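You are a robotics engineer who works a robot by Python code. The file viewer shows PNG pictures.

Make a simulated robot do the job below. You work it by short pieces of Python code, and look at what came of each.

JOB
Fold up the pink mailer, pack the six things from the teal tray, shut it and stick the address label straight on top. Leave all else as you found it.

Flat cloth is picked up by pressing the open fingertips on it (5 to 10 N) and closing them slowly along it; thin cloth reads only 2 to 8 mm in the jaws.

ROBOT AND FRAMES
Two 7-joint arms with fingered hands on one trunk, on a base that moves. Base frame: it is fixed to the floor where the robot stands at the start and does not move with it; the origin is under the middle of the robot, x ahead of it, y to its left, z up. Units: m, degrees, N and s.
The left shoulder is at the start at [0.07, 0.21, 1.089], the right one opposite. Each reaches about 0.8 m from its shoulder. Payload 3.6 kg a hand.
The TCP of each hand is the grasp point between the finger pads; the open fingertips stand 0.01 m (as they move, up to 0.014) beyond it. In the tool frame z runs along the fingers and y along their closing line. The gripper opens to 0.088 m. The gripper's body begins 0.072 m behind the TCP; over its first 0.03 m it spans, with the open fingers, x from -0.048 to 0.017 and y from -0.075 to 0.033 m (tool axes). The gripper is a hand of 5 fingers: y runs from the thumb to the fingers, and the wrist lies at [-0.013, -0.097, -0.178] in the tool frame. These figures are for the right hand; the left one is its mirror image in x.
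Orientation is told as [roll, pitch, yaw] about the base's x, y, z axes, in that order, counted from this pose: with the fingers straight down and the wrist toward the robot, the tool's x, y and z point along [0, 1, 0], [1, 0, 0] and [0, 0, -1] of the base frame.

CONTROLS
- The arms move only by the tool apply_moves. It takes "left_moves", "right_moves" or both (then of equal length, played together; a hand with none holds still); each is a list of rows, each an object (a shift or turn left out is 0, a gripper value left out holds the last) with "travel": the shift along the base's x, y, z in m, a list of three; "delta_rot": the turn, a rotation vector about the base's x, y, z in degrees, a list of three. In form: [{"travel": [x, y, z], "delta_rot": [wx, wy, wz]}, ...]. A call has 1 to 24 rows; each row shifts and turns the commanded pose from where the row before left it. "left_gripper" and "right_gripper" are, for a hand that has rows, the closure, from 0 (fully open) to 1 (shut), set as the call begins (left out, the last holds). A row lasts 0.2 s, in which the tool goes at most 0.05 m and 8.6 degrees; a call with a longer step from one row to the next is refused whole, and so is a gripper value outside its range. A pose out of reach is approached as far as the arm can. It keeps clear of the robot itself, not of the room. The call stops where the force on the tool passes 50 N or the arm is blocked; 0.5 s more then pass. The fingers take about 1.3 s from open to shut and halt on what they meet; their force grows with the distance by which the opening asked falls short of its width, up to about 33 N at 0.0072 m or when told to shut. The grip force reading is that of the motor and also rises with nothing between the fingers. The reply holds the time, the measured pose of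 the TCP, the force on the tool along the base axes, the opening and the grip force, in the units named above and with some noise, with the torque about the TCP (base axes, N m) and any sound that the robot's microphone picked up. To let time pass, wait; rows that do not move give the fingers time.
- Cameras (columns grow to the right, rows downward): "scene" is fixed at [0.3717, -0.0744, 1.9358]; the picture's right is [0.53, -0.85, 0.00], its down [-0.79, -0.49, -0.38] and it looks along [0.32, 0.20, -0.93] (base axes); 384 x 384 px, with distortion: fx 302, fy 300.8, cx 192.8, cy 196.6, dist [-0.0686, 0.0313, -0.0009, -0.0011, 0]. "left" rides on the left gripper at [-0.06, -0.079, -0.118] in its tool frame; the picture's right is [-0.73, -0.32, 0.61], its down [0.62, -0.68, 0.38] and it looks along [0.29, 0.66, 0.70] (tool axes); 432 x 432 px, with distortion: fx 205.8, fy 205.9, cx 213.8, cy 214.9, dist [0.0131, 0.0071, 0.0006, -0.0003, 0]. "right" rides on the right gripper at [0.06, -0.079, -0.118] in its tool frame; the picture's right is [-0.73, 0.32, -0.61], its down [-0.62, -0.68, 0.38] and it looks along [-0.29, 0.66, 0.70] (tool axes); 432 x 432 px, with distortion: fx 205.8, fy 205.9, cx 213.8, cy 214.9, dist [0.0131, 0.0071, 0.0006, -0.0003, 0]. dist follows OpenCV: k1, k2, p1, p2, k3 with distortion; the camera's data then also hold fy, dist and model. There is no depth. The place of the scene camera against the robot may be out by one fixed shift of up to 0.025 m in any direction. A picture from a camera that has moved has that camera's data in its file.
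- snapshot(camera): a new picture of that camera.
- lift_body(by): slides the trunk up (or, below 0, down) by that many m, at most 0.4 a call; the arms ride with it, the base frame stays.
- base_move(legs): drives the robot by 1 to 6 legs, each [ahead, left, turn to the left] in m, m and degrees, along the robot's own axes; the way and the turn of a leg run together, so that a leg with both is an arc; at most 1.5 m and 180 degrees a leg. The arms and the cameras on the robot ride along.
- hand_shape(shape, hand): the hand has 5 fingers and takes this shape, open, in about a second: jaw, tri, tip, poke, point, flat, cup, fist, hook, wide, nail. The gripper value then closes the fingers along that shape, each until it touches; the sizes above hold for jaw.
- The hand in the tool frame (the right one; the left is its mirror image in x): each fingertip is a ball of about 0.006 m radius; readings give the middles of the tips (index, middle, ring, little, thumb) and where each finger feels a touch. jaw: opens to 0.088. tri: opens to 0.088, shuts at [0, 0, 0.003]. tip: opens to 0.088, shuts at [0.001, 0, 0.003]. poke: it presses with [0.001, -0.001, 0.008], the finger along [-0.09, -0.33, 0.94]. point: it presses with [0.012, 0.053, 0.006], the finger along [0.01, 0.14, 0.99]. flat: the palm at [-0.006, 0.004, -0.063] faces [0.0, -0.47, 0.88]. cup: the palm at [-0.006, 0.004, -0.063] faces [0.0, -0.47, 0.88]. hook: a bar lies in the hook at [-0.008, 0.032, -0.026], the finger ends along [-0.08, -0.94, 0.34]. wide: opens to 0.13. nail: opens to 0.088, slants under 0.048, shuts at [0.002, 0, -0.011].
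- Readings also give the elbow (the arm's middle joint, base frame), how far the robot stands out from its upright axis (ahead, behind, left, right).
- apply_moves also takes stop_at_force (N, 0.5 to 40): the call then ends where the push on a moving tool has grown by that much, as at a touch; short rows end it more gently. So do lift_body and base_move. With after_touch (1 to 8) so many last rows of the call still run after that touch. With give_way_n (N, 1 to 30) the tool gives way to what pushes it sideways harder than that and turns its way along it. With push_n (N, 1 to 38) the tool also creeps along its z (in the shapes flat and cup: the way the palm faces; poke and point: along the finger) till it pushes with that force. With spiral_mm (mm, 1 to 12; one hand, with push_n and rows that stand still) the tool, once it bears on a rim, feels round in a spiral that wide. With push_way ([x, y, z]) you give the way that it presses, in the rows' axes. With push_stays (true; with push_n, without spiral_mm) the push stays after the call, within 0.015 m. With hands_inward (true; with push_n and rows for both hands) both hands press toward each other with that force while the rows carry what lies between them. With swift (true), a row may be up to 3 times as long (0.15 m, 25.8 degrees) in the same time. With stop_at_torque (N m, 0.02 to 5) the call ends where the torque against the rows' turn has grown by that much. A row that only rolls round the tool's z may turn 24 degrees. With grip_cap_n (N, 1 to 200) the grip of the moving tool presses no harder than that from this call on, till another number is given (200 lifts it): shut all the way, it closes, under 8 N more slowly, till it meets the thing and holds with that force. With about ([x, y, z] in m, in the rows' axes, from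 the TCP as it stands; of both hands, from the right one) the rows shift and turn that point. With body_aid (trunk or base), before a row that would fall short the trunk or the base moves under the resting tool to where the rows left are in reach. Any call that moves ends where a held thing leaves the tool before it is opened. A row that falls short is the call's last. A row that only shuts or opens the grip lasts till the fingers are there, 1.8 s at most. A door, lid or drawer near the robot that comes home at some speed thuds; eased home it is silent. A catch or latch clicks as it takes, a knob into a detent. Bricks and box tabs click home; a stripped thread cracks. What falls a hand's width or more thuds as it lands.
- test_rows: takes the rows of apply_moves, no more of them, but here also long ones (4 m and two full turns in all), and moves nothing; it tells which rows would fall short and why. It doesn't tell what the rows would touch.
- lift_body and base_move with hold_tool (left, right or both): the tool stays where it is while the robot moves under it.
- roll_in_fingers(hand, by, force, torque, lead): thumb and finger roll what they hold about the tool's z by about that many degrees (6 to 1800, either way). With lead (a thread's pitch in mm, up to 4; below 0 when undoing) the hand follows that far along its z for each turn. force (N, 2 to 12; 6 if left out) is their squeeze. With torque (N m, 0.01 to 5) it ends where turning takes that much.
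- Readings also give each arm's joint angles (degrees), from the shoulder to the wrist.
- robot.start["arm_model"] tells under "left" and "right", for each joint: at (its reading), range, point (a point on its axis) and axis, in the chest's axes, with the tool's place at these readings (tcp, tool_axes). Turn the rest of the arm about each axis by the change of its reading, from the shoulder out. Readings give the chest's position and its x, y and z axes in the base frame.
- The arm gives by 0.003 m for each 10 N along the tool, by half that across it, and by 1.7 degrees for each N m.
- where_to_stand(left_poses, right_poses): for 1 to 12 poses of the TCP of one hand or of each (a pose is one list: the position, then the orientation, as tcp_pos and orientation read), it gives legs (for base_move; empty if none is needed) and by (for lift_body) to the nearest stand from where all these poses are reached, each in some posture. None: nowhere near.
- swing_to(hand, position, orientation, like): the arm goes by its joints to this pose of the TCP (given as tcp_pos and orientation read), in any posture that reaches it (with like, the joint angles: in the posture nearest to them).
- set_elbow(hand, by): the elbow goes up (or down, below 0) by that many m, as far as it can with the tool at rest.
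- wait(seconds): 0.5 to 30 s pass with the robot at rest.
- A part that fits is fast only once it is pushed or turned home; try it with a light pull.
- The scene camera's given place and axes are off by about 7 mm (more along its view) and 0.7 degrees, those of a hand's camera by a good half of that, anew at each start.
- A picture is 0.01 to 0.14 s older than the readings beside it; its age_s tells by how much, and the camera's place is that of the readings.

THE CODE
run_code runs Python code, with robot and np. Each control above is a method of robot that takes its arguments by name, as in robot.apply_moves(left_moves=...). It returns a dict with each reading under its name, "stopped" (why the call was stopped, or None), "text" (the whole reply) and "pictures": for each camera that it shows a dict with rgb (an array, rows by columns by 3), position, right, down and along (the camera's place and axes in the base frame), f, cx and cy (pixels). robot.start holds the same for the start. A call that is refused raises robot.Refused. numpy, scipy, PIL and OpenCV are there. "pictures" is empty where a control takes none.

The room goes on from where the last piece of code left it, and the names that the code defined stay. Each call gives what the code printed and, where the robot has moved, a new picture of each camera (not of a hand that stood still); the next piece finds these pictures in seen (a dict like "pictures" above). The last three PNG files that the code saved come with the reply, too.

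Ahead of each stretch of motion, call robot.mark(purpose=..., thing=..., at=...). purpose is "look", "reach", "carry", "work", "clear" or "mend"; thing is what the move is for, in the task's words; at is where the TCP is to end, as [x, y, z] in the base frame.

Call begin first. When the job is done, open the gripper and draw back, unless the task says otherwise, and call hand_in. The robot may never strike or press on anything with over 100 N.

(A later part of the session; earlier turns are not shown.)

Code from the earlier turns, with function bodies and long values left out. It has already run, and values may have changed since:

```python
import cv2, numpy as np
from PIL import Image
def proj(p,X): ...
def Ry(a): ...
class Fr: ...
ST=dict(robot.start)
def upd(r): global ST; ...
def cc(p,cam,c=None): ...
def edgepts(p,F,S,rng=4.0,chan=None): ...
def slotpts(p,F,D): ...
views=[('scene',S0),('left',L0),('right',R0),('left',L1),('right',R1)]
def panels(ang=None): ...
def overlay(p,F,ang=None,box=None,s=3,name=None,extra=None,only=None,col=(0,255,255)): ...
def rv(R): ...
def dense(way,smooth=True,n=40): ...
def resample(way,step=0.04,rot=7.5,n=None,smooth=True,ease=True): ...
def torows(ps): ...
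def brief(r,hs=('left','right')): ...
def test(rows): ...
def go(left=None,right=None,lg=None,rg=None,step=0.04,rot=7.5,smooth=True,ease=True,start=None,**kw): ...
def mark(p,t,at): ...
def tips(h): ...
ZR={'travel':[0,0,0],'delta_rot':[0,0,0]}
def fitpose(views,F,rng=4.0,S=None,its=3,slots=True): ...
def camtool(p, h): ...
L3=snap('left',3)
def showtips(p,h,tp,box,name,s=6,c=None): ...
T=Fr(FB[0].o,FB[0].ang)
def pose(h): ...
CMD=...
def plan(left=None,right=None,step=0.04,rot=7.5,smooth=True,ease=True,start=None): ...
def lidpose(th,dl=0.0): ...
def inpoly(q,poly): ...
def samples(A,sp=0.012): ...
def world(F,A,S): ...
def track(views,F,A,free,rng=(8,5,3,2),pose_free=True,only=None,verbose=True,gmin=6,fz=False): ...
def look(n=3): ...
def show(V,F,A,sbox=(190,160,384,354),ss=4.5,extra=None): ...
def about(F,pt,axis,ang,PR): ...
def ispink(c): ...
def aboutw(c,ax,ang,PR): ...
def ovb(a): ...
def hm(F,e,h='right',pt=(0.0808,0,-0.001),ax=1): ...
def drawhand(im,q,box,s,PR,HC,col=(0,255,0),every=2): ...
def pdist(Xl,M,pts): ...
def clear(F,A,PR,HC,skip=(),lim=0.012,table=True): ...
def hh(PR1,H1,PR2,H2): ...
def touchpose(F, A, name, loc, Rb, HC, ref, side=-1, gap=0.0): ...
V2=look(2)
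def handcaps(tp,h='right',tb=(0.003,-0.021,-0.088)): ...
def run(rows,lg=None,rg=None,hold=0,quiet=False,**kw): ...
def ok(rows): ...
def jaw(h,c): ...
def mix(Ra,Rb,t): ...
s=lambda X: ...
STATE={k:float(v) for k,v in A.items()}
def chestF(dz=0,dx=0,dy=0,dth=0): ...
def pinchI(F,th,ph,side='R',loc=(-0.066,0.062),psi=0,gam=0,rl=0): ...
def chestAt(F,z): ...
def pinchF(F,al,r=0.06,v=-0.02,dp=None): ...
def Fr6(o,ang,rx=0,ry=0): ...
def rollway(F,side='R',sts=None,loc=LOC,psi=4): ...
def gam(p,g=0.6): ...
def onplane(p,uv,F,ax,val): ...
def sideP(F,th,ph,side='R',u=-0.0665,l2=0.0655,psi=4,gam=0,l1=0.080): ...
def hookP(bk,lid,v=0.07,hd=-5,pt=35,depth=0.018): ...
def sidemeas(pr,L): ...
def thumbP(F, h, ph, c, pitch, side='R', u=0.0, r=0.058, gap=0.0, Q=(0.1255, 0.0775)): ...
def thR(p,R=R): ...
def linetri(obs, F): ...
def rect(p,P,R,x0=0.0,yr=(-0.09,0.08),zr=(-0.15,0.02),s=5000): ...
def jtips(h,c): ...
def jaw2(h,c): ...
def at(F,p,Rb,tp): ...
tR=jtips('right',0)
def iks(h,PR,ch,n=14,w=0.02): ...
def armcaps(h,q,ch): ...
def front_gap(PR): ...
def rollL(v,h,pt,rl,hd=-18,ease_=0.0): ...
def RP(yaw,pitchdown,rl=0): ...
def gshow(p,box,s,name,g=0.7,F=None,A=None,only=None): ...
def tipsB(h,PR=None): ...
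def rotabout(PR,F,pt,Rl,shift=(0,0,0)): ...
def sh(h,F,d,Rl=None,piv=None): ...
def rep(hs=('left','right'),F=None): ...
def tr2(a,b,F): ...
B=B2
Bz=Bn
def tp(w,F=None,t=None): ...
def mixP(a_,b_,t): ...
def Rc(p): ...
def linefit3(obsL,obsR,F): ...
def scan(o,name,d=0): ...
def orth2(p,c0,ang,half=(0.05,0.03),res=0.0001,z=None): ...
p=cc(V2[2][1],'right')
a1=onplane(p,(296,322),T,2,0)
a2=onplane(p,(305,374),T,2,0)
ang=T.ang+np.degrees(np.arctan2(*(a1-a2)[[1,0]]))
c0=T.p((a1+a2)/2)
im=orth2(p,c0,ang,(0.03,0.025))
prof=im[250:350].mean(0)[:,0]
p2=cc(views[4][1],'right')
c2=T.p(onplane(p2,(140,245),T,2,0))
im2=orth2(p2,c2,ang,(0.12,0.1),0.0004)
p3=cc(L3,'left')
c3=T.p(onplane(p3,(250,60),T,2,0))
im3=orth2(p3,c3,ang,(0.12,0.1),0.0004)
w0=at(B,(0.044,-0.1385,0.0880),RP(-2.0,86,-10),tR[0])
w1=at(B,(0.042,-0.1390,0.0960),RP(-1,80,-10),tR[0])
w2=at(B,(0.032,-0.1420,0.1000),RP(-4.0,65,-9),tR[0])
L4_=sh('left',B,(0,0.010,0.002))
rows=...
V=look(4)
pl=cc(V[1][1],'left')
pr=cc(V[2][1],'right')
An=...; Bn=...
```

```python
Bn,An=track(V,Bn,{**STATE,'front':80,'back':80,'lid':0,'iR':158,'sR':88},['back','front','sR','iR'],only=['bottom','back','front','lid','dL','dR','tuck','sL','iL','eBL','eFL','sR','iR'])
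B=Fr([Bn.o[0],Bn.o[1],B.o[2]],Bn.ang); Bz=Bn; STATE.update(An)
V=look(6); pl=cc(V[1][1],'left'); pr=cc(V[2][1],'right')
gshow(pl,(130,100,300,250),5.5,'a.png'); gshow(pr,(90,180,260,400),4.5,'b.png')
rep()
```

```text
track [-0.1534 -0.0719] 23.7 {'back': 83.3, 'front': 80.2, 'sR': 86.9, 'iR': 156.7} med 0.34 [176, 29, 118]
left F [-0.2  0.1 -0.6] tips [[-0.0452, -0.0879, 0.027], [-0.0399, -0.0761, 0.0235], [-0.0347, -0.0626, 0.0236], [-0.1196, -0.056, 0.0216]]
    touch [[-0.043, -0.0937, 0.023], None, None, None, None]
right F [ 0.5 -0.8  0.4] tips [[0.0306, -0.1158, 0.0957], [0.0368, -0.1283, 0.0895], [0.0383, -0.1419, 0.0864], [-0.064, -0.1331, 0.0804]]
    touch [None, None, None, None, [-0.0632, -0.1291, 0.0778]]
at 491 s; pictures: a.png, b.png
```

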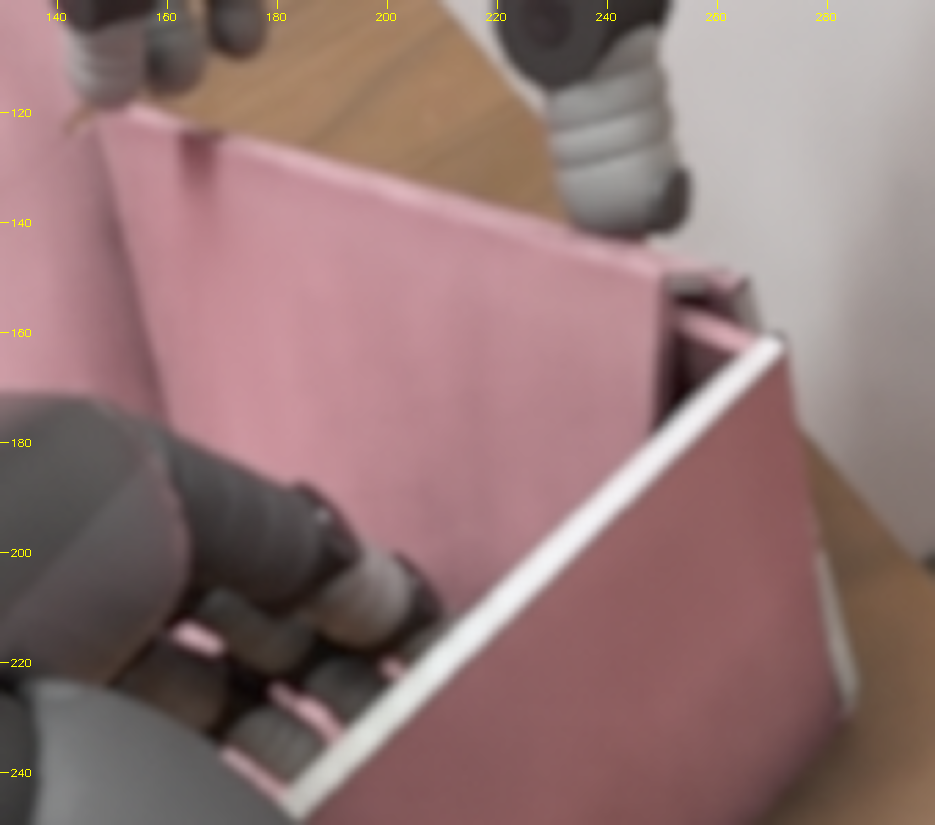

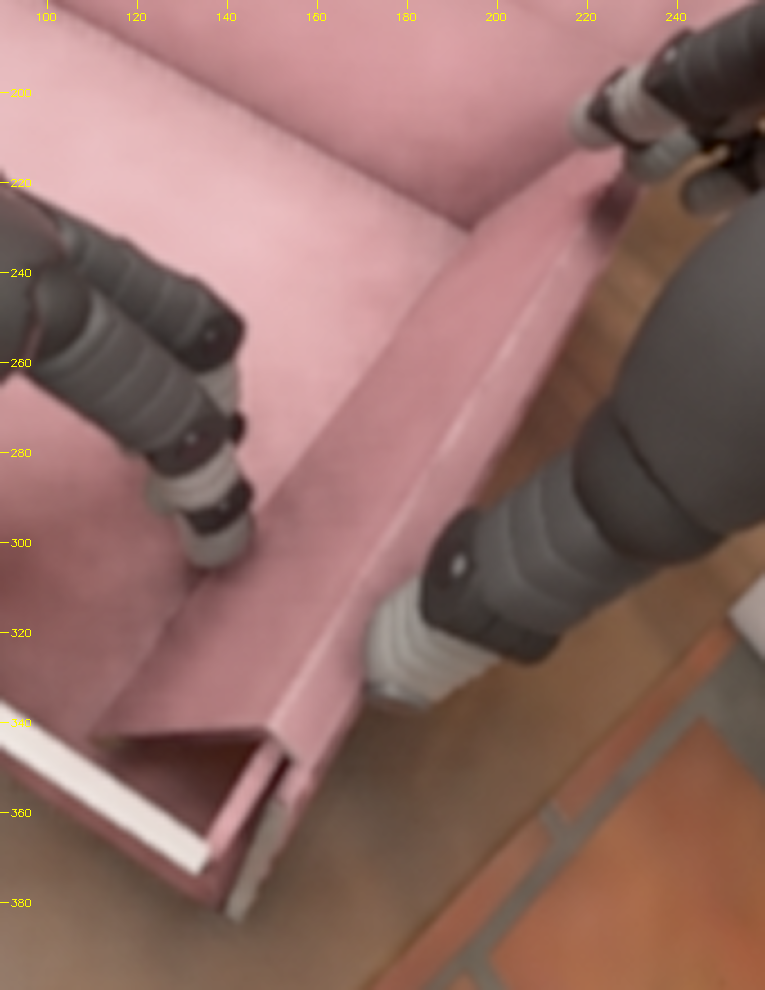

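```python
OFF=np.array([0.0004,0.0017,-0.0031])
def RI(v,h,yaw=4.3,pit=59,rl=-8,u=0.032): return at(B,np.array([u,v,h])-OFF,RP(yaw,pit,rl),tR[0])
w0=RI(-0.1225,0.096,1,62); w1=RI(-0.1255,0.093); w2=RI(-0.1250,0.0885); w3=RI(-0.1218,0.0880)
for w in (w0,w1,w2,w3): print((tp(w)[[0,1,4]]+OFF).round(4).tolist())
L5_=sh('left',B,(0.003,-0.0230,-0.001))
mark('work','right inner wall: press it out and its top down',w3[0])
rowsR=torows([CMD['right'],w0,w1,w2,w3]+[w3]*5); rowsL=torows([CMD['left']]*5+[mixP(CMD['left'],L5_,t) for t in(.2,.45,.7,.9,1)])
r=run(ok({'right':rowsR,'left':rowsL}),hold=1)
rep(); print(ST['right_fingertips'])
V=look(3); pl=cc(V[1][1],'left'); pr=cc(V[2][1],'right')
gshow(pl,(110,100,290,250),5,'a.png'); gshow(pr,(90,170,260,410),4.2,'b.png')
```

```text
[[0.032, -0.1225, 0.096], [0.0342, -0.1344, 0.0888], [-0.0657, -0.1291, 0.0808]]
[[0.032, -0.1255, 0.093], [0.035, -0.1368, 0.0851], [-0.0652, -0.1376, 0.0775]]
[[0.032, -0.125, 0.0885], [0.035, -0.1363, 0.0806], [-0.0652, -0.1371, 0.073]]
[[0.032, -0.1218, 0.088], [0.035, -0.1331, 0.0801], [-0.0652, -0.1339, 0.0725]]
TEST 9 rows: every row is in reach
left fingertips at the last pose, as now bent (base frame): [[0.735, -0.455, 0.811], [0.731, -0.443, 0.807], [0.727, -0.429, 0.807], [0.721, -0.414, 0.815], [0.657, -0.477, 0.806]]
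right fingertips at the last pose, as now bent (base frame): [[0.796, -0.416, 0.871], [0.807, -0.422, 0.865], [0.817, -0.431, 0.86], [0.829, -0.447, 0.867], [0.731, -0.488, 0.857]]
t 493.7 stopped: None
  right [0.7698, -0.4546, 0.8655] [30.8, -8.1, 44.7] F [5.6, -3.9, 1.4] M [0.08, -0.16, 0.1] open 0.0814 grip 0.2 q [75.3, 54.5, -113.7, 99.8, 11.8, -7.7, 104.9]
  left [0.6945, -0.4625, 0.8104] [-16.2, -3.7, 19.8] F [-5.8, 4.5, -1.5] M [0.03, 0.03, 0.2] open 0.065 grip 0.1 q [54.7, 12.5, -97.5, 92.8, 11.8, -58.4, 96.4]
  | left_touch: [[-0.0068, 0.0408, 0.0083], -, -, -, -]
  | right_touch: [-, [-0.0058, 0.0533, 0.0096], -, -, [0.0006, -0.052, 0.0039]]
  | left joints allow a turn about the tool's z of: [150.0, -70.0]
  | right joints allow a turn about the tool's z of: [170.0, -100.0]
  err right [ 1.5 -1.3 -1.5] [-0.  -0.4  0.8]
  err left [-1.4  4.1  1. ] [0.6 0.5 1.2]
left F [-1.6  7.2 -1.5] tips [[-0.0428, -0.1074, 0.0264], [-0.0365, -0.097, 0.022], [-0.0314, -0.0834, 0.0222], [-0.1164, -0.0776, 0.0205]]
    touch [[-0.0416, -0.1125, 0.022], None, None, None, None]
right F [ 1.8 -6.6  1.4] tips [[0.0306, -0.1237, 0.0879], [0.0354, -0.1358, 0.0817], [0.0366, -0.149, 0.0771], [-0.0651, -0.1401, 0.0725]]
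    touch [None, [0.0384, -0.1292, 0.0789], None, None, [-0.0668, -0.1357, 0.0716]]
[[0.0046, 0.0474, 0.0041], [-0.0095, 0.0502, 0.0036], [-0.0232, 0.0496, 0.0007], [-0.0363, 0.0479, -0.016], [-0.0029, -0.0506, 0.001]]
at 500 s; pictures: scene, right, left, a.png, b.png
```

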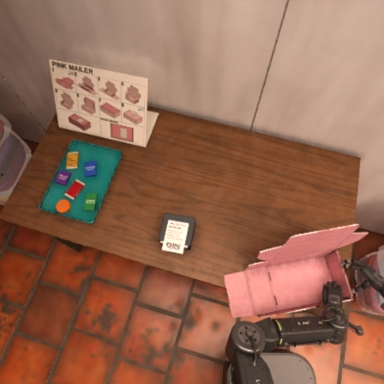

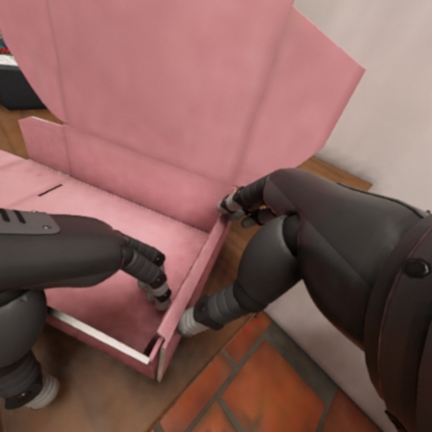

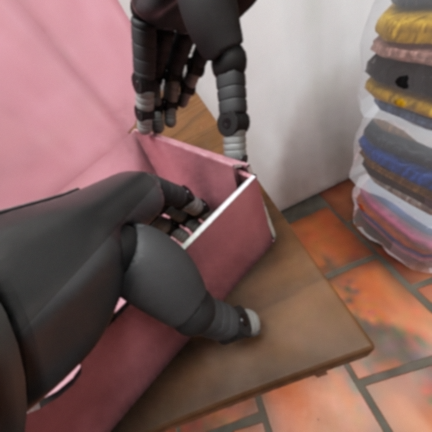

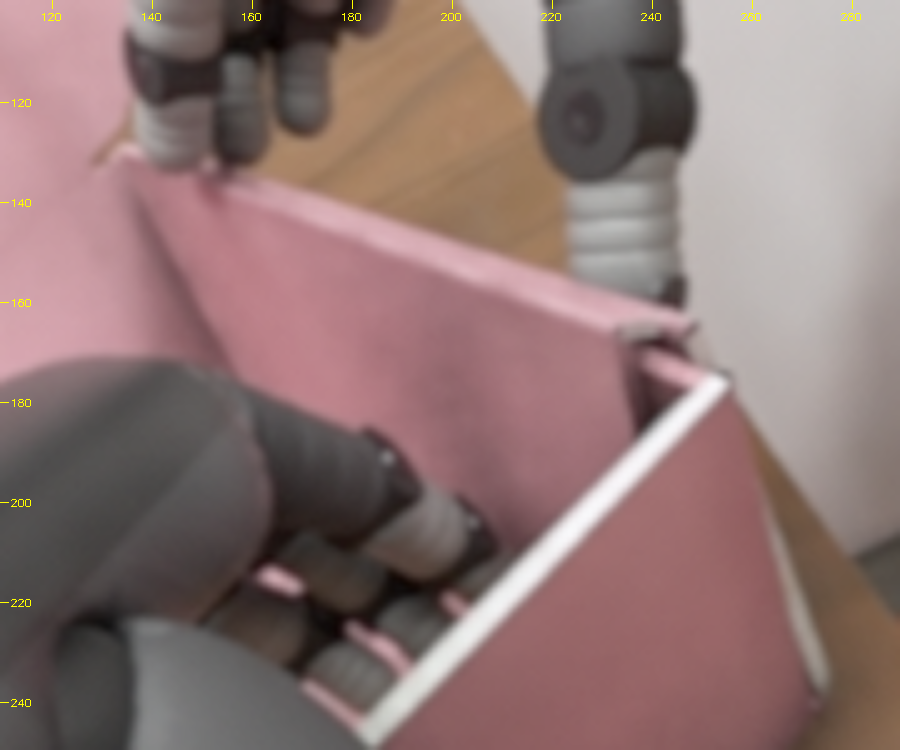

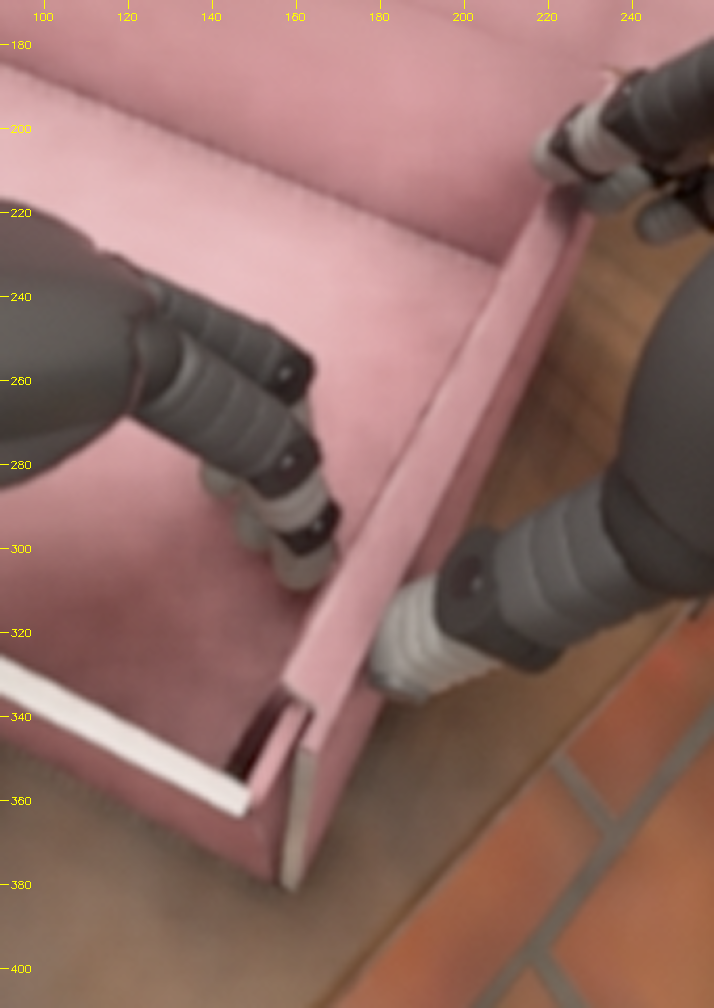

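```python
w=RI(-0.1218,0.0745,3.5,59,-7)
r=run({'right':torows(resample([CMD['right'],w],0.003,1.5,5,False,False))},hold=2)
rep(); print(ST['right_fingertips'],B.R.T@np.array(ST['right_moment']))
V=look(3); pl=cc(V[1][1],'left'); pr=cc(V[2][1],'right')
gshow(pl,(110,100,290,250),5,'a.png'); gshow(pr,(90,170,260,410),4.2,'b.png')
```

```text
t 504.0 stopped: None
  right [0.7702, -0.4546, 0.8633] [30.6, -9.0, 44.1] F [1.8, -11.8, 21.9] M [0.74, -0.79, -0.05] open 0.081 grip 0.0 q [72.2, 54.5, -110.6, 99.1, 10.3, -8.3, 104.7]
  | left_mean force: [-4.0, 5.13, -0.89]
  | left_touch: [[-0.0072, 0.0448, 0.0095], -, -, -, -]
  | right_mean force: [3.72, -12.24, 22.23]
  | right_touch: [-, [-0.0042, 0.0538, 0.0084], -, -, [0.0013, -0.0518, 0.0037]]
  | right joints allow a turn about the tool's z of: [160.0, -100.0]
  err right [ 2.  -2.3  8.5] [ 1.3 -1.8  0.8]
left F [ 0.7  6.  -1.5] tips [[-0.0403, -0.1115, 0.0269], [-0.0364, -0.0987, 0.0234], [-0.0313, -0.0851, 0.0236], [-0.1163, -0.0794, 0.0216]]
    touch [[-0.0379, -0.1163, 0.0227], None, None, None, None]
right F [ -6.2 -10.2  21.9] tips [[0.0299, -0.1252, 0.0857], [0.0351, -0.1361, 0.0814], [0.0358, -0.1504, 0.075], [-0.0645, -0.1412, 0.0698]]
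    touch [None, [0.0379, -0.1299, 0.0787], None, None, [-0.0673, -0.1356, 0.0685]]
[[0.0046, 0.0474, 0.0041], [-0.0076, 0.051, 0.0026], [-0.0232, 0.0496, 0.0007], [-0.0363, 0.0479, -0.016], [-0.0032, -0.0493, 0.0]] [ 0.0606 -1.0808 -0.05  ]
at 504 s; pictures: scene, a.png, b.png
```

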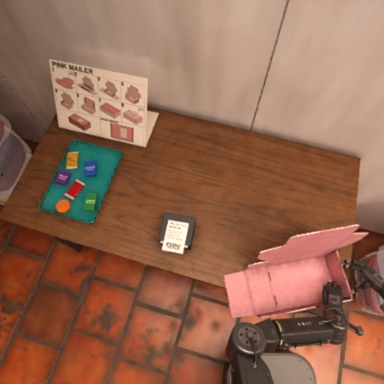

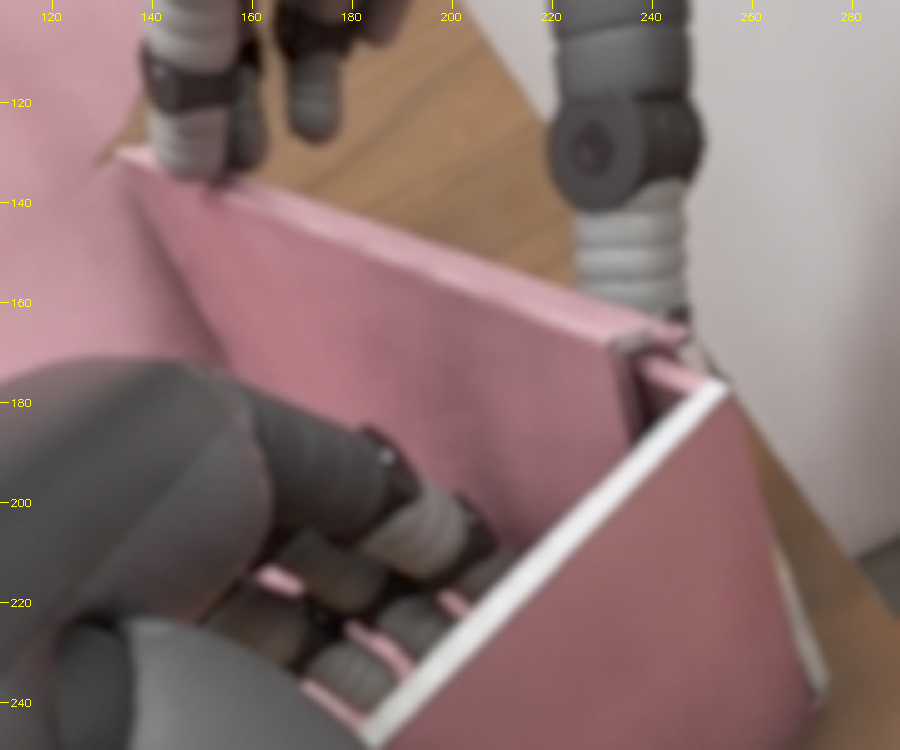

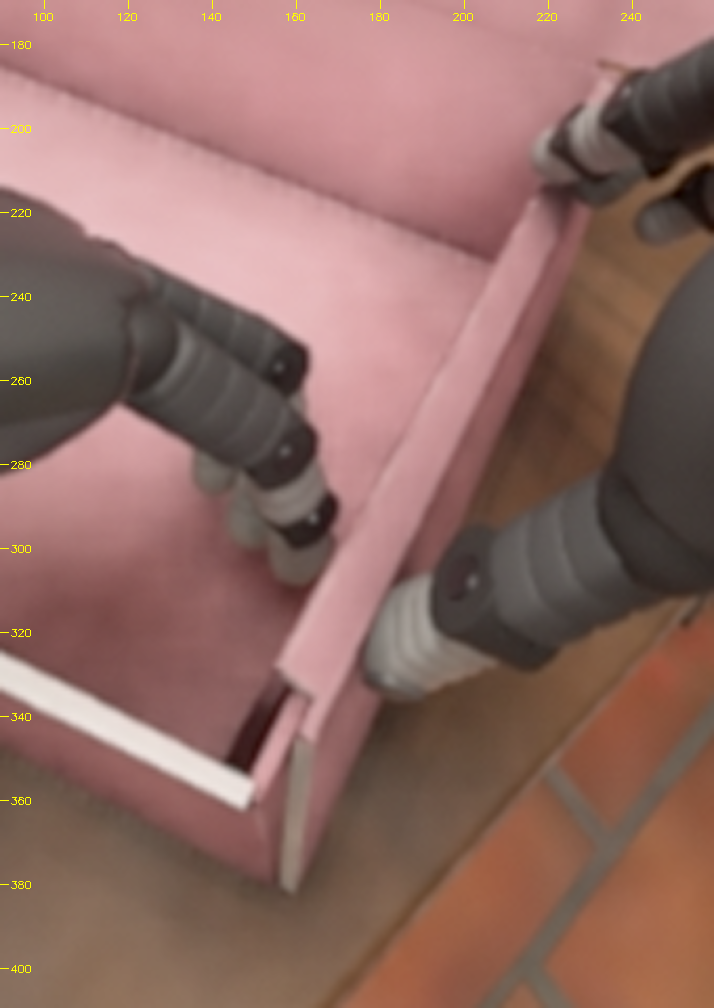

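```python
w=RI(-0.1255,0.0745,1.5,62,-7)
r=run({'right':torows(resample([CMD['right'],w],0.001,1.5,4,False,False))},hold=2)
rep(); print(ST['right_fingertips'],B.R.T@np.array(ST['right_moment']))
V=look(3); pl=cc(V[1][1],'left'); pr=cc(V[2][1],'right')
gshow(pl,(110,100,290,250),5,'a.png'); gshow(pr,(90,170,260,410),4.2,'b.png')
```

```text
t 506.1 stopped: None
  right [0.7677, -0.4556, 0.8554] [27.9, -7.2, 42.3] F [1.1, -3.8, 4.3] M [0.05, -0.21, 0.13] open 0.0825 grip 0.1 q [75.8, 53.2, -115.4, 101.3, 7.7, -13.9, 109.9]
  | left_mean force: [-2.19, 2.9, -0.78]
  | left_touch: [[-0.0083, 0.0439, 0.009], -, -, -, -]
  | right_mean force: [1.54, -3.14, 3.37]
  | right_touch: [[0.0047, 0.05, 0.0014], [-0.0097, 0.0516, 0.0107], -, -, [0.003, -0.0474, 0.0031]]
  | right joints allow a turn about the tool's z of: [170.0, -110.0]
  err right [-1.   0.7 -0.1] [-0.  -0.2  1.1]
left F [ 0.9  3.  -1. ] tips [[-0.0406, -0.1112, 0.029], [-0.036, -0.0995, 0.0239], [-0.0308, -0.086, 0.024], [-0.1158, -0.0797, 0.0222]]
    touch [[-0.0389, -0.1177, 0.0239], None, None, None, None]
right F [-1.6 -3.6  4.3] tips [[0.0321, -0.1225, 0.0796], [0.0333, -0.1392, 0.0687], [0.0349, -0.1519, 0.0659], [-0.0639, -0.1351, 0.0642]]
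    touch [[0.0321, -0.1256, 0.0781], [0.0359, -0.1338, 0.0634], None, None, [-0.0641, -0.1307, 0.0637]]
[[0.0082, 0.0503, 0.0015], [-0.0117, 0.0494, 0.0033], [-0.0243, 0.0501, -0.0001], [-0.0363, 0.0479, -0.016], [-0.0007, -0.0473, 0.0006]] [-0.0964 -0.1931  0.13  ]
at 506 s; pictures: scene, right, a.png, b.png
```

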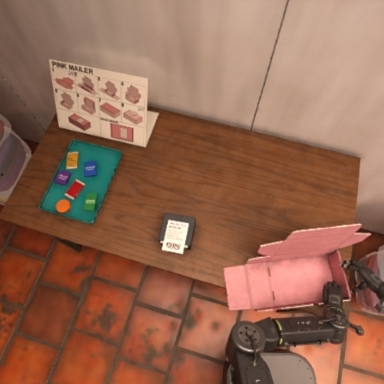

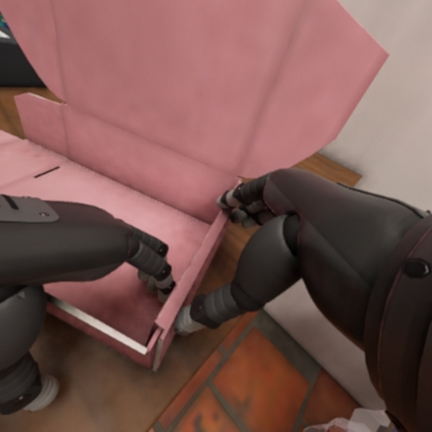

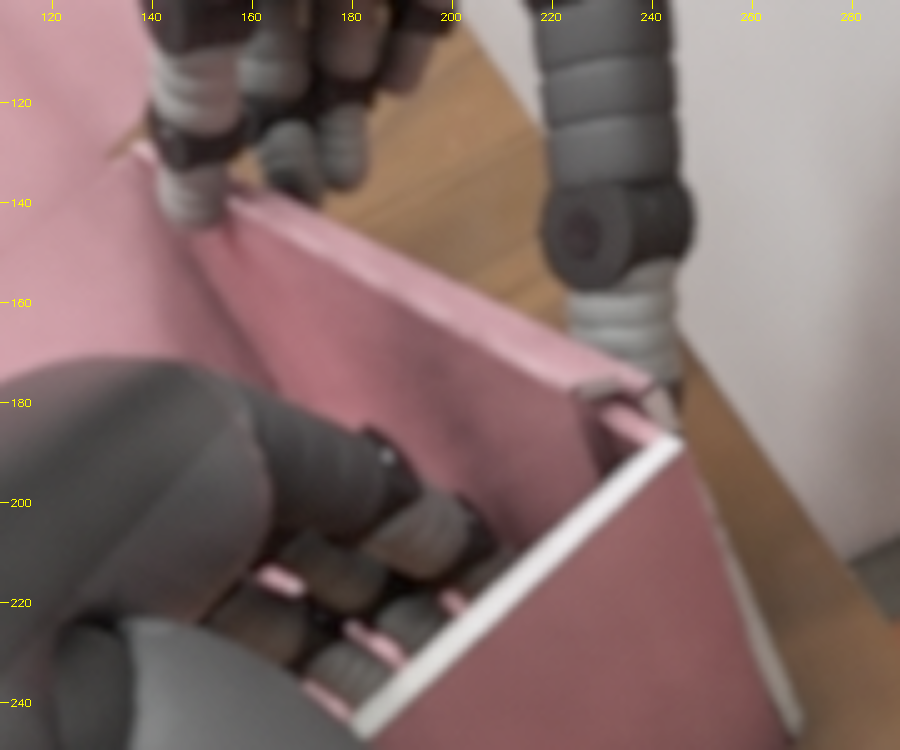

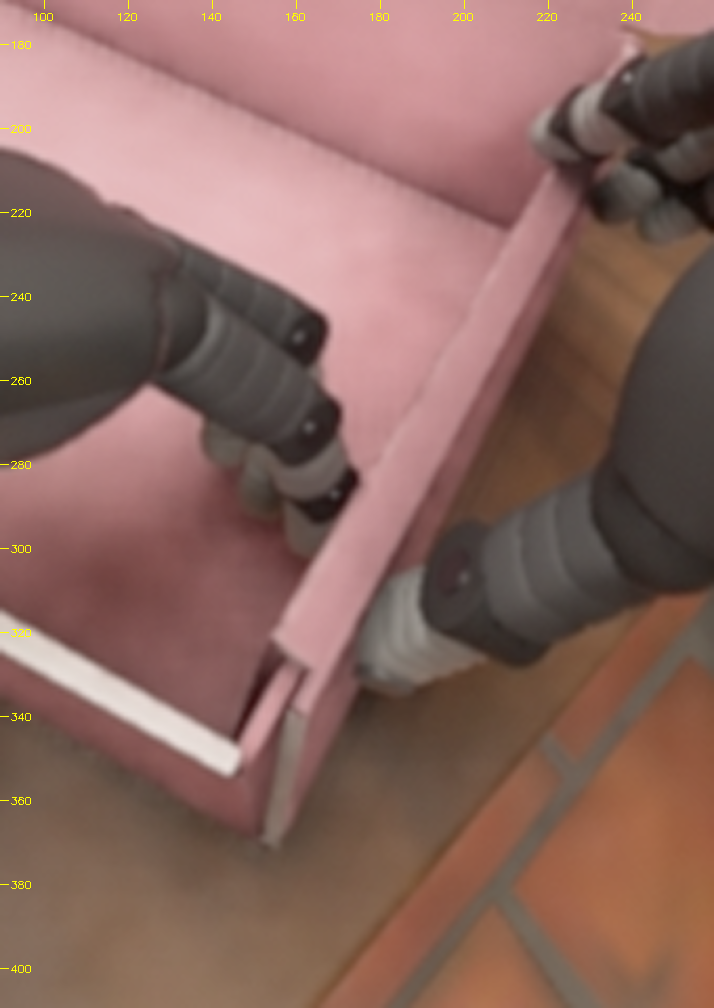

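```python
r=upd(robot.wait(seconds=0.5))
V=look(4); pl=cc(V[1][1],'left'); pr=cc(V[2][1],'right')
Bn,An=track(V,Fr(Bz.o,Bz.ang-2),{**STATE,'iR':172,'sR':90},['back','front','sR','iR'],only=['bottom','back','front','lid','dL','dR','tuck','sL','iL','eBL','eFL','sR','iR'])
B=Fr([Bn.o[0],Bn.o[1],B.o[2]],Bn.ang); Bz=Bn; STATE.update(An)
rep()
show(V,Bn,An,sbox=(170,150,384,364),ss=4)
```

```text
track [-0.1491 -0.0723] 21.7 {'back': 83.6, 'front': 80.1, 'sR': 88.0, 'iR': 173.6} med 0.64 [189, 9, 113]
left F [0.3 3.  0. ] tips [[-0.0406, -0.1106, 0.029], [-0.0364, -0.0988, 0.0239], [-0.0317, -0.0851, 0.024], [-0.1168, -0.0817, 0.0222]]
    touch [[-0.0386, -0.1164, 0.0236], None, None, None, None]
right F [-0.8 -3.1  2.9] tips [[0.0317, -0.1188, 0.0797], [0.0339, -0.1351, 0.0697], [0.0356, -0.1481, 0.0657], [-0.0643, -0.1364, 0.0638]]
    touch [[0.0323, -0.1213, 0.0779], [0.0357, -0.1296, 0.0654], None, None, [-0.0657, -0.1307, 0.0637]]
at 507 s; pictures: scene, a.png, b.png, c.png
```

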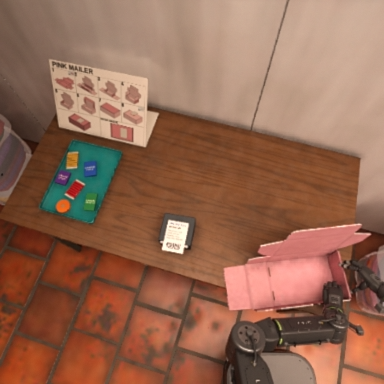

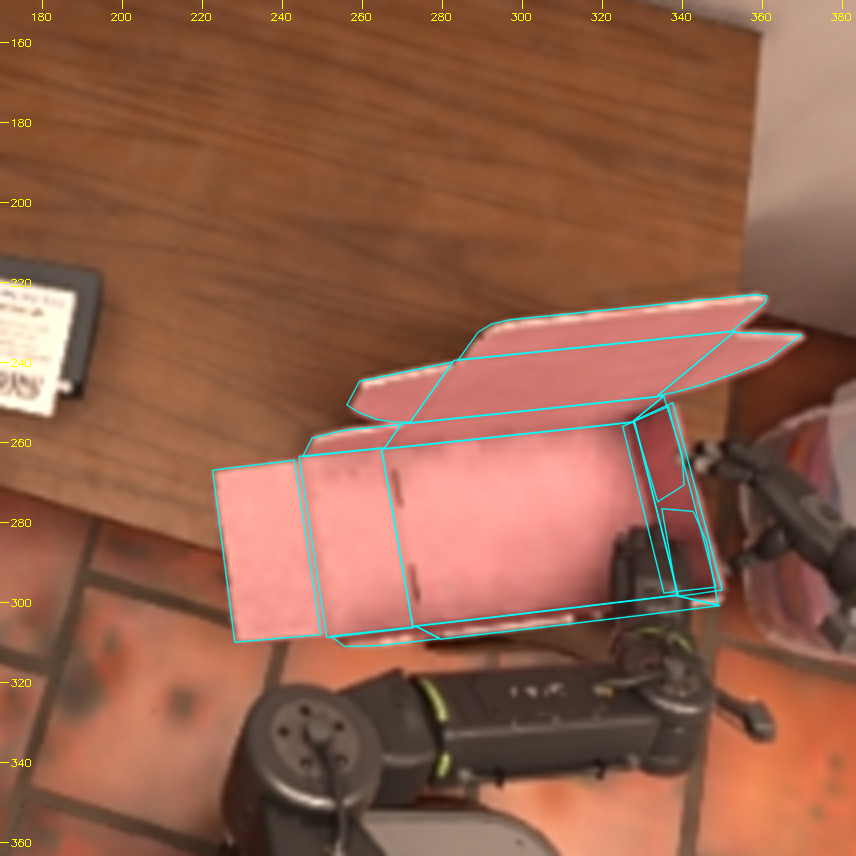

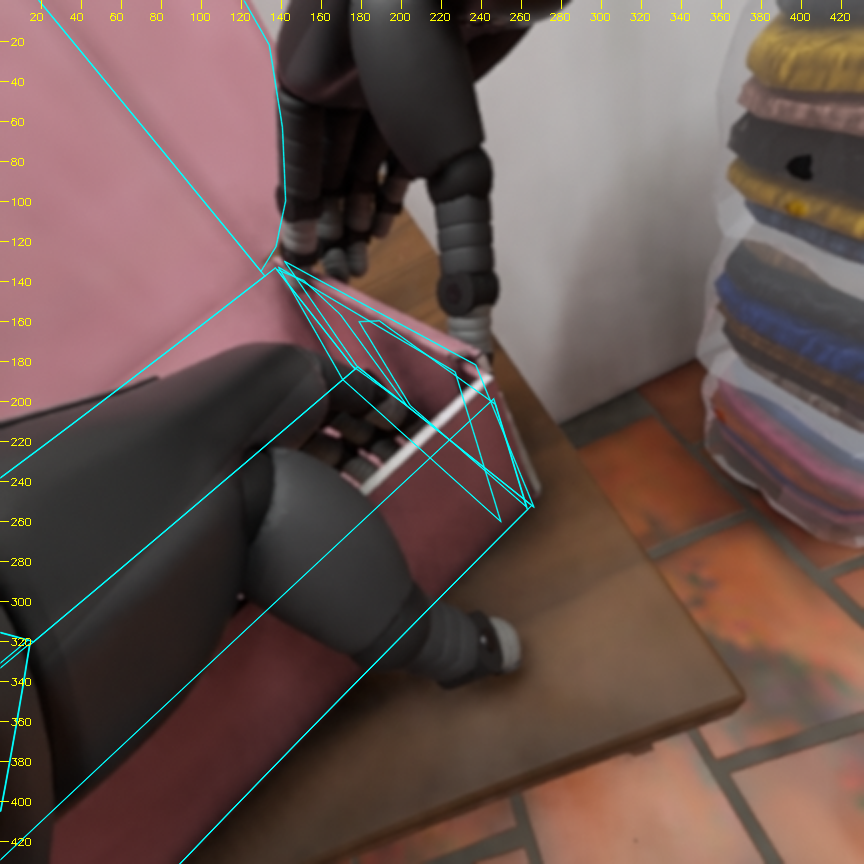

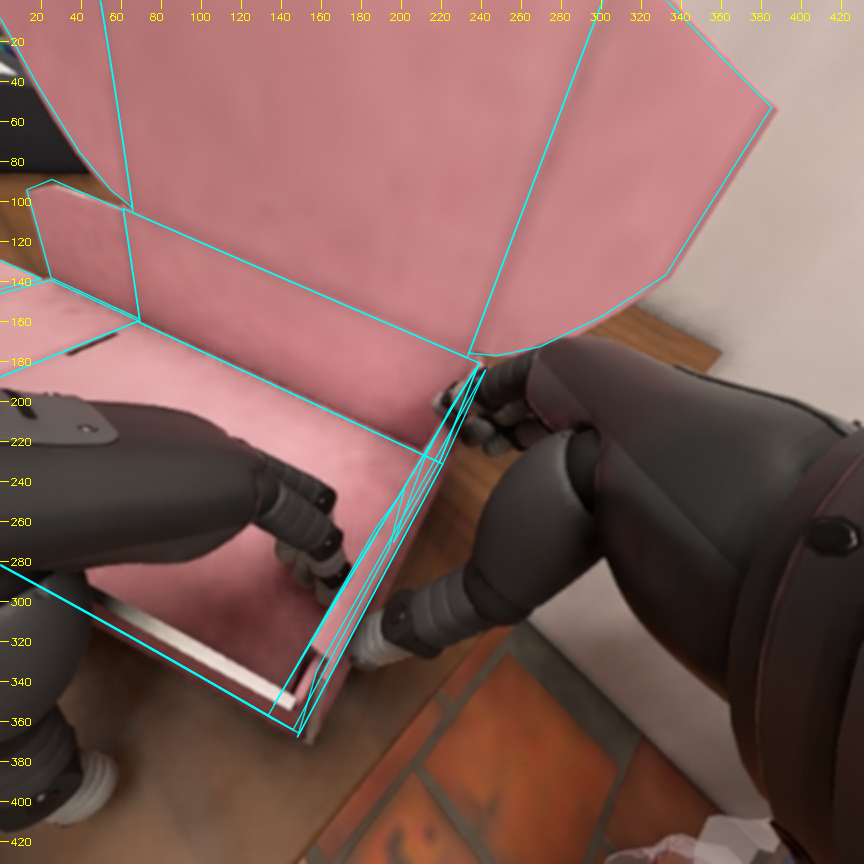

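```python
STATE.update(front=84,back=83.6,sR=89,iR=172)
cR=0.15; tRc=jtips('right',cR); HRc=jaw2('right',cR)
def RT(u,v,h,pit=5,rl=10,yaw=0,t=None): return at(B,np.array([u,v,h]),RP(yaw,pit,rl),(tRc if t is None else t)[4])
P0=CMD['right']; zt=P0[1][:,2]
P1=(P0[0]-zt*0.022+B.R@np.array([0,-0.002,0]),P0[1])
P2=RT(-0.02,-0.160,0.094,32,2,2); P3=RT(0.018,-0.152,0.099,8,10); P4=RT(0.018,-0.103,0.099)
Lr=sh('left',B,(0,0.013,0.001)); HL=jaw2('left',0.22)
path=resample([P0,P1,P2,P3,P4],0.015,5)
for w in path: print(tp(w,t=tRc)[[0,4]].round(3).tolist(),clear(Bz,STATE,w,HRc,skip=('eBR','eFR')),hh(w,HRc,Lr,HL))
rows=plan(right=[P1,P2,P3,P4],step=0.03,rot=7)
test(rows)
```

```text
[[0.026, -0.124, 0.077], [-0.059, -0.134, 0.065]] {'sR': (-5, 'f0'), 'iR': (-3, 'f0')} (30, 't0', 'f0m')
[[0.025, -0.128, 0.083], [-0.06, -0.138, 0.071]] {'sR': (0, 'f0'), 'iR': (3, 'f0')} (35, 't0', 'f0m')
[[0.024, -0.136, 0.095], [-0.061, -0.146, 0.083]] {'sR': (12, 't0')} (44, 't0', 'f0p')
[[0.029, -0.141, 0.096], [-0.056, -0.15, 0.086]] {} (46, 't0', 'f0p')
[[0.035, -0.144, 0.097], [-0.05, -0.153, 0.087]] {} (48, 't0', 'f0p')
[[0.042, -0.147, 0.097], [-0.044, -0.155, 0.089]] {} (50, 't0', 'f0p')
[[0.049, -0.15, 0.096], [-0.037, -0.157, 0.091]] {} (53, 't0', 'f0p')
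[[0.055, -0.151, 0.096], [-0.031, -0.158, 0.092]] {} (55, 't0', 'f0p')
[[0.062, -0.153, 0.095], [-0.024, -0.159, 0.093]] {} (58, 't0', 'f0p')
[[0.068, -0.154, 0.095], [-0.018, -0.16, 0.094]] {} (60, 't0', 'f0p')
[[0.075, -0.156, 0.094], [-0.011, -0.161, 0.095]] {} (64, 't0', 'f0p')
[[0.082, -0.158, 0.092], [-0.004, -0.161, 0.096]] {'dR': (7, 'f0')} (68, 't0', 'f0p')
[[0.09, -0.158, 0.091], [0.004, -0.161, 0.097]] {'dR': (3, 'f0')} (71, 't0', 'f0p')
[[0.097, -0.156, 0.09], [0.011, -0.158, 0.098]] {'dR': (3, 'f0')} (73, 't0', 'f0p')
[[0.103, -0.151, 0.089], [0.018, -0.152, 0.099]] {'dR': (6, 'f0')} (74, 't0', 'f0p')
[[0.105, -0.137, 0.089], [0.02, -0.139, 0.099]] {'dR': (7, 'f0')} (66, 't0', 'f0p')
[[0.105, -0.123, 0.089], [0.019, -0.124, 0.099]] {'back': (6, 'f1'), 'lid': (9, 'f0'), 'dR': (6, 'f0m')} (59, 't0', 'f1p')
[[0.104, -0.109, 0.089], [0.018, -0.11, 0.099]] {'back': (4, 'f2'), 'lid': (5, 'f1'), 'dR': (1, 'f0p'), 'sR': (8, 'f3')} (50, 't0', 'f1p')
[[0.104, -0.102, 0.089], [0.018, -0.103, 0.099]] {'back': (2, 'f3'), 'lid': (5, 'f1'), 'dR': (-3, 'f0p'), 'sR': (7, 'f3'), 'iR': (12, 'f3')} (46, 't0', 'f1p')
TEST 12 rows: every row is in reach
right fingertips at the last pose, as now bent (base frame): [[0.85, -0.351, 0.873], [0.846, -0.354, 0.854], [0.848, -0.358, 0.842], [0.856, -0.374, 0.832], [0.774, -0.414, 0.88]]
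at 507 s; pictures: scene
```

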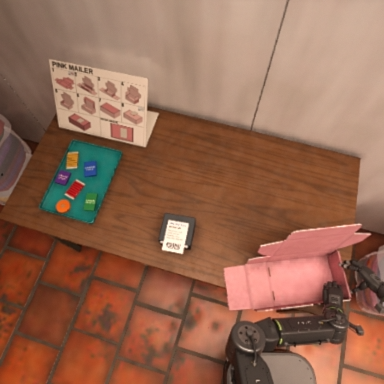

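```python
def clear2(F,A,PR,HC,name):
    M,pts=panels(A)[name]; d,q=pdist(F.inv(PR[0]+HC[0]@PR[1].T),M,pts); d=d-HC[1]-0.001
    return {str(k):round(float(d[HC[2]==k].min())*1000) for k in np.unique(HC[2]) if d[HC[2]==k].min()<0.008}
for rl in (12,15,18):
  for pit in (0,5):
    for v in (-0.106,-0.110):
        w=RT(0.018,v,0.098,pit,rl); print(rl,pit,v,tp(w,t=tRc)[[0,1,2,3]].round(3).tolist(),'dR',clear2(Bz,STATE,w,HRc,'dR'),'back',clear2(Bz,STATE,w,HRc,'back'),'sR',clear2(Bz,STATE,w,HRc,'sR'))
```

```text
12 0 -0.106 [[0.103, -0.105, 0.085], [0.101, -0.104, 0.071], [0.098, -0.107, 0.057], [0.094, -0.122, 0.045]] dR {'f0': 6, 'f0m': 4, 'f0p': 3, 'f1': 7} back {'f1': 4, 'f2': 3, 'f2m': 5, 'f3': 0} sR {'f3': 5}
12 0 -0.11 [[0.103, -0.109, 0.085], [0.101, -0.108, 0.071], [0.098, -0.111, 0.057], [0.094, -0.126, 0.045]] dR {'f0': 6, 'f0m': 4, 'f0p': 5, 'f1': 7} back {'f1': 4, 'f2': 3, 'f2m': 8, 'f3': 2} sR {'f3': 5}
12 5 -0.106 [[0.103, -0.105, 0.085], [0.101, -0.105, 0.071], [0.098, -0.109, 0.058], [0.095, -0.125, 0.047]] dR {'f0': 6, 'f0m': 3, 'f0p': 1, 'f1': 7} back {'f1': 4, 'f2': 3, 'f2m': 7, 'f3': 1} sR {'f3': 6}
12 5 -0.11 [[0.103, -0.109, 0.085], [0.101, -0.109, 0.071], [0.098, -0.113, 0.058], [0.095, -0.129, 0.047]] dR {'f0': 6, 'f0m': 4, 'f0p': 3, 'f1': 6} back {'f1': 4, 'f2': 3, 'f3': 4} sR {'f3': 6}
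15 0 -0.106 [[0.102, -0.105, 0.081], [0.1, -0.104, 0.067], [0.096, -0.107, 0.053], [0.091, -0.122, 0.041]] dR {'f0': 6, 'f0m': 4, 'f0p': 5} back {'f0': 7, 'f1': 3, 'f1m': 8, 'f2': 1, 'f2m': 4, 'f3': -2} sR {'f2m': 8, 'f3': 2}
15 0 -0.11 [[0.102, -0.109, 0.081], [0.1, -0.108, 0.067], [0.096, -0.111, 0.053], [0.091, -0.126, 0.041]] dR {'f0': 5, 'f0m': 5, 'f0p': 7, 'f1': 8} back {'f0': 7, 'f1': 3, 'f2': 1, 'f2m': 6, 'f3': 0} sR {'f3': 2}
15 5 -0.106 [[0.102, -0.105, 0.08], [0.1, -0.105, 0.067], [0.096, -0.109, 0.053], [0.092, -0.125, 0.043]] dR {'f0': 6, 'f0m': 4, 'f0p': 3} back {'f0': 7, 'f1': 3, 'f2': 1, 'f2m': 5, 'f3': -1} sR {'f3': 3}
15 5 -0.11 [[0.102, -0.109, 0.08], [0.1, -0.109, 0.067], [0.096, -0.113, 0.053], [0.092, -0.129, 0.043]] dR {'f0': 5, 'f0m': 5, 'f0p': 5, 'f1': 8} back {'f0': 7, 'f1': 3, 'f2': 1, 'f3': 2} sR {'f3': 3}
18 0 -0.106 [[0.101, -0.105, 0.076], [0.098, -0.104, 0.063], [0.094, -0.107, 0.049], [0.088, -0.122, 0.037]] dR {'f0': 5, 'f0m': 5, 'f0p': 8} back {'f0': 5, 'f0m': 6, 'f1': 2, 'f1m': 7, 'f2': -1, 'f2m': 2, 'f3': -5} sR {'f2': 6, 'f2m': 5, 'f3': -1}
18 0 -0.11 [[0.101, -0.109, 0.076], [0.098, -0.108, 0.063], [0.094, -0.111, 0.049], [0.088, -0.126, 0.037]] dR {'f0': 5, 'f0m': 5} back {'f0': 5, 'f0m': 8, 'f1': 2, 'f2': -1, 'f2m': 5, 'f3': -2} sR {'f2': 6, 'f2m': 7, 'f3': -1}
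18 5 -0.106 [[0.101, -0.105, 0.076], [0.098, -0.105, 0.062], [0.094, -0.109, 0.049], [0.089, -0.125, 0.039]] dR {'f0': 5, 'f0m': 5, 'f0p': 5} back {'f0': 5, 'f0m': 7, 'f1': 2, 'f1m': 7, 'f2': -1, 'f2m': 4, 'f3': -3} sR {'f2': 7, 'f2m': 6, 'f3': 0}
18 5 -0.11 [[0.101, -0.109, 0.076], [0.098, -0.109, 0.062], [0.094, -0.113, 0.049], [0.089, -0.129, 0.039]] dR {'f0': 5, 'f0m': 5, 'f0p': 7} back {'f0': 5, 'f1': 2, 'f2': -1, 'f2m': 7, 'f3': 1} sR {'f2': 6, 'f3': 1}
at 507 s; pictures: none, as the robot has not moved
```

```python
P2=RT(-0.02,-0.162,0.094,30,3,2); P3=RT(0.016,-0.156,0.098,3,13)
Lr=sh('left',B,(0,0.012,0.001))
rR=torows([P0,P0])+torows(resample([P0,P1,P2,P3],0.02,6.5))
rL=torows([CMD['left'],mixP(CMD['left'],Lr,.6),Lr]); rL+= [ZR]*(len(rR)-len(rL))
rows=ok({'right':rR,'left':rL})
mark('reach','right inner wall and back wall',P3[0])
r=run({h:v[:5] for h,v in rows.items()},quiet=True)
if not r['bad']: r=run({h:v[5:] for h,v in rows.items()},rg=cR)
V=look(4); pl=cc(V[1][1],'left'); pr=cc(V[2][1],'right')
Bn,An=track(V,Bz,{**STATE,'iR':160},['back','front','sR','iR'],only=['bottom','back','front','lid','dL','dR','tuck','sL','iL','eBL','eFL','sR','iR'])
B=Fr([Bn.o[0],Bn.o[1],B.o[2]],Bn.ang); Bz=Bn; STATE.update(An)
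rep(); show(V,Bn,An,sbox=(170,150,384,364),ss=4)
```

```text
TEST 13 rows: every row is in reach
left fingertips at the last pose, as now bent (base frame): [[0.729, -0.445, 0.813], [0.724, -0.433, 0.808], [0.72, -0.419, 0.808], [0.713, -0.405, 0.816], [0.65, -0.468, 0.807]]
right fingertips at the last pose, as now bent (base frame): [[0.881, -0.394, 0.867], [0.876, -0.398, 0.848], [0.877, -0.402, 0.836], [0.884, -0.418, 0.825], [0.805, -0.458, 0.879]]
t 511.3 stopped: None
  right [0.8422, -0.4273, 0.871] [86.8, 12.6, 38.4] F [-0.4, 0.0, -0.3] M [0.01, 0.0, 0.01] open 0.0729 grip 0.0 q [62.1, 32.6, -114.7, 41.5, 35.0, 56.7, 141.6]
  left [0.6891, -0.4532, 0.8117] [-16.3, -3.9, 19.4] F [0.0, 0.4, 0.4] M [0.02, 0.0, 0.0] open 0.0649 grip 0.1 q [54.8, 14.7, -97.4, 95.3, 11.5, -58.3, 96.1]
  | left_touch: [[-0.0077, 0.0436, 0.0093], -, -, -, -]
  | left joints allow a turn about the tool's z of: [160.0, -30.0]
  | right joints allow a turn about the tool's z of: [30.0, -10.0]
  err right [-0.8  0.4 -1.3] [ 0.2 -0.5  0.5]
  err left [-1.6  2.   2.8] [0.5 0.2 0.5]
track [-0.14   -0.0878] 24.8 {'back': 83.3, 'front': 80.5, 'sR': 93.5, 'iR': 142.6} med 0.56 [162, 12, 109]
left F [0.3 0.3 0.4] tips [[-0.0504, -0.0786, 0.0294], [-0.0449, -0.0658, 0.0249], [-0.0394, -0.0524, 0.0251], [-0.1242, -0.044, 0.0231]]
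    touch [[-0.0483, -0.0833, 0.0245], None, None, None, None]
right F [-0.3  0.3 -0.3] tips [[0.091, -0.1395, 0.0833], [0.0874, -0.1415, 0.0686], [0.0856, -0.1444, 0.055], [0.0045, -0.1379, 0.0957]]
    touch [[0.0981, -0.1417, 0.0809], [0.0965, -0.1351, 0.0671], None, None, [0.0006, -0.1367, 0.1002]]
at 511 s; pictures: scene, right, left, a.png, b.png, c.png
```

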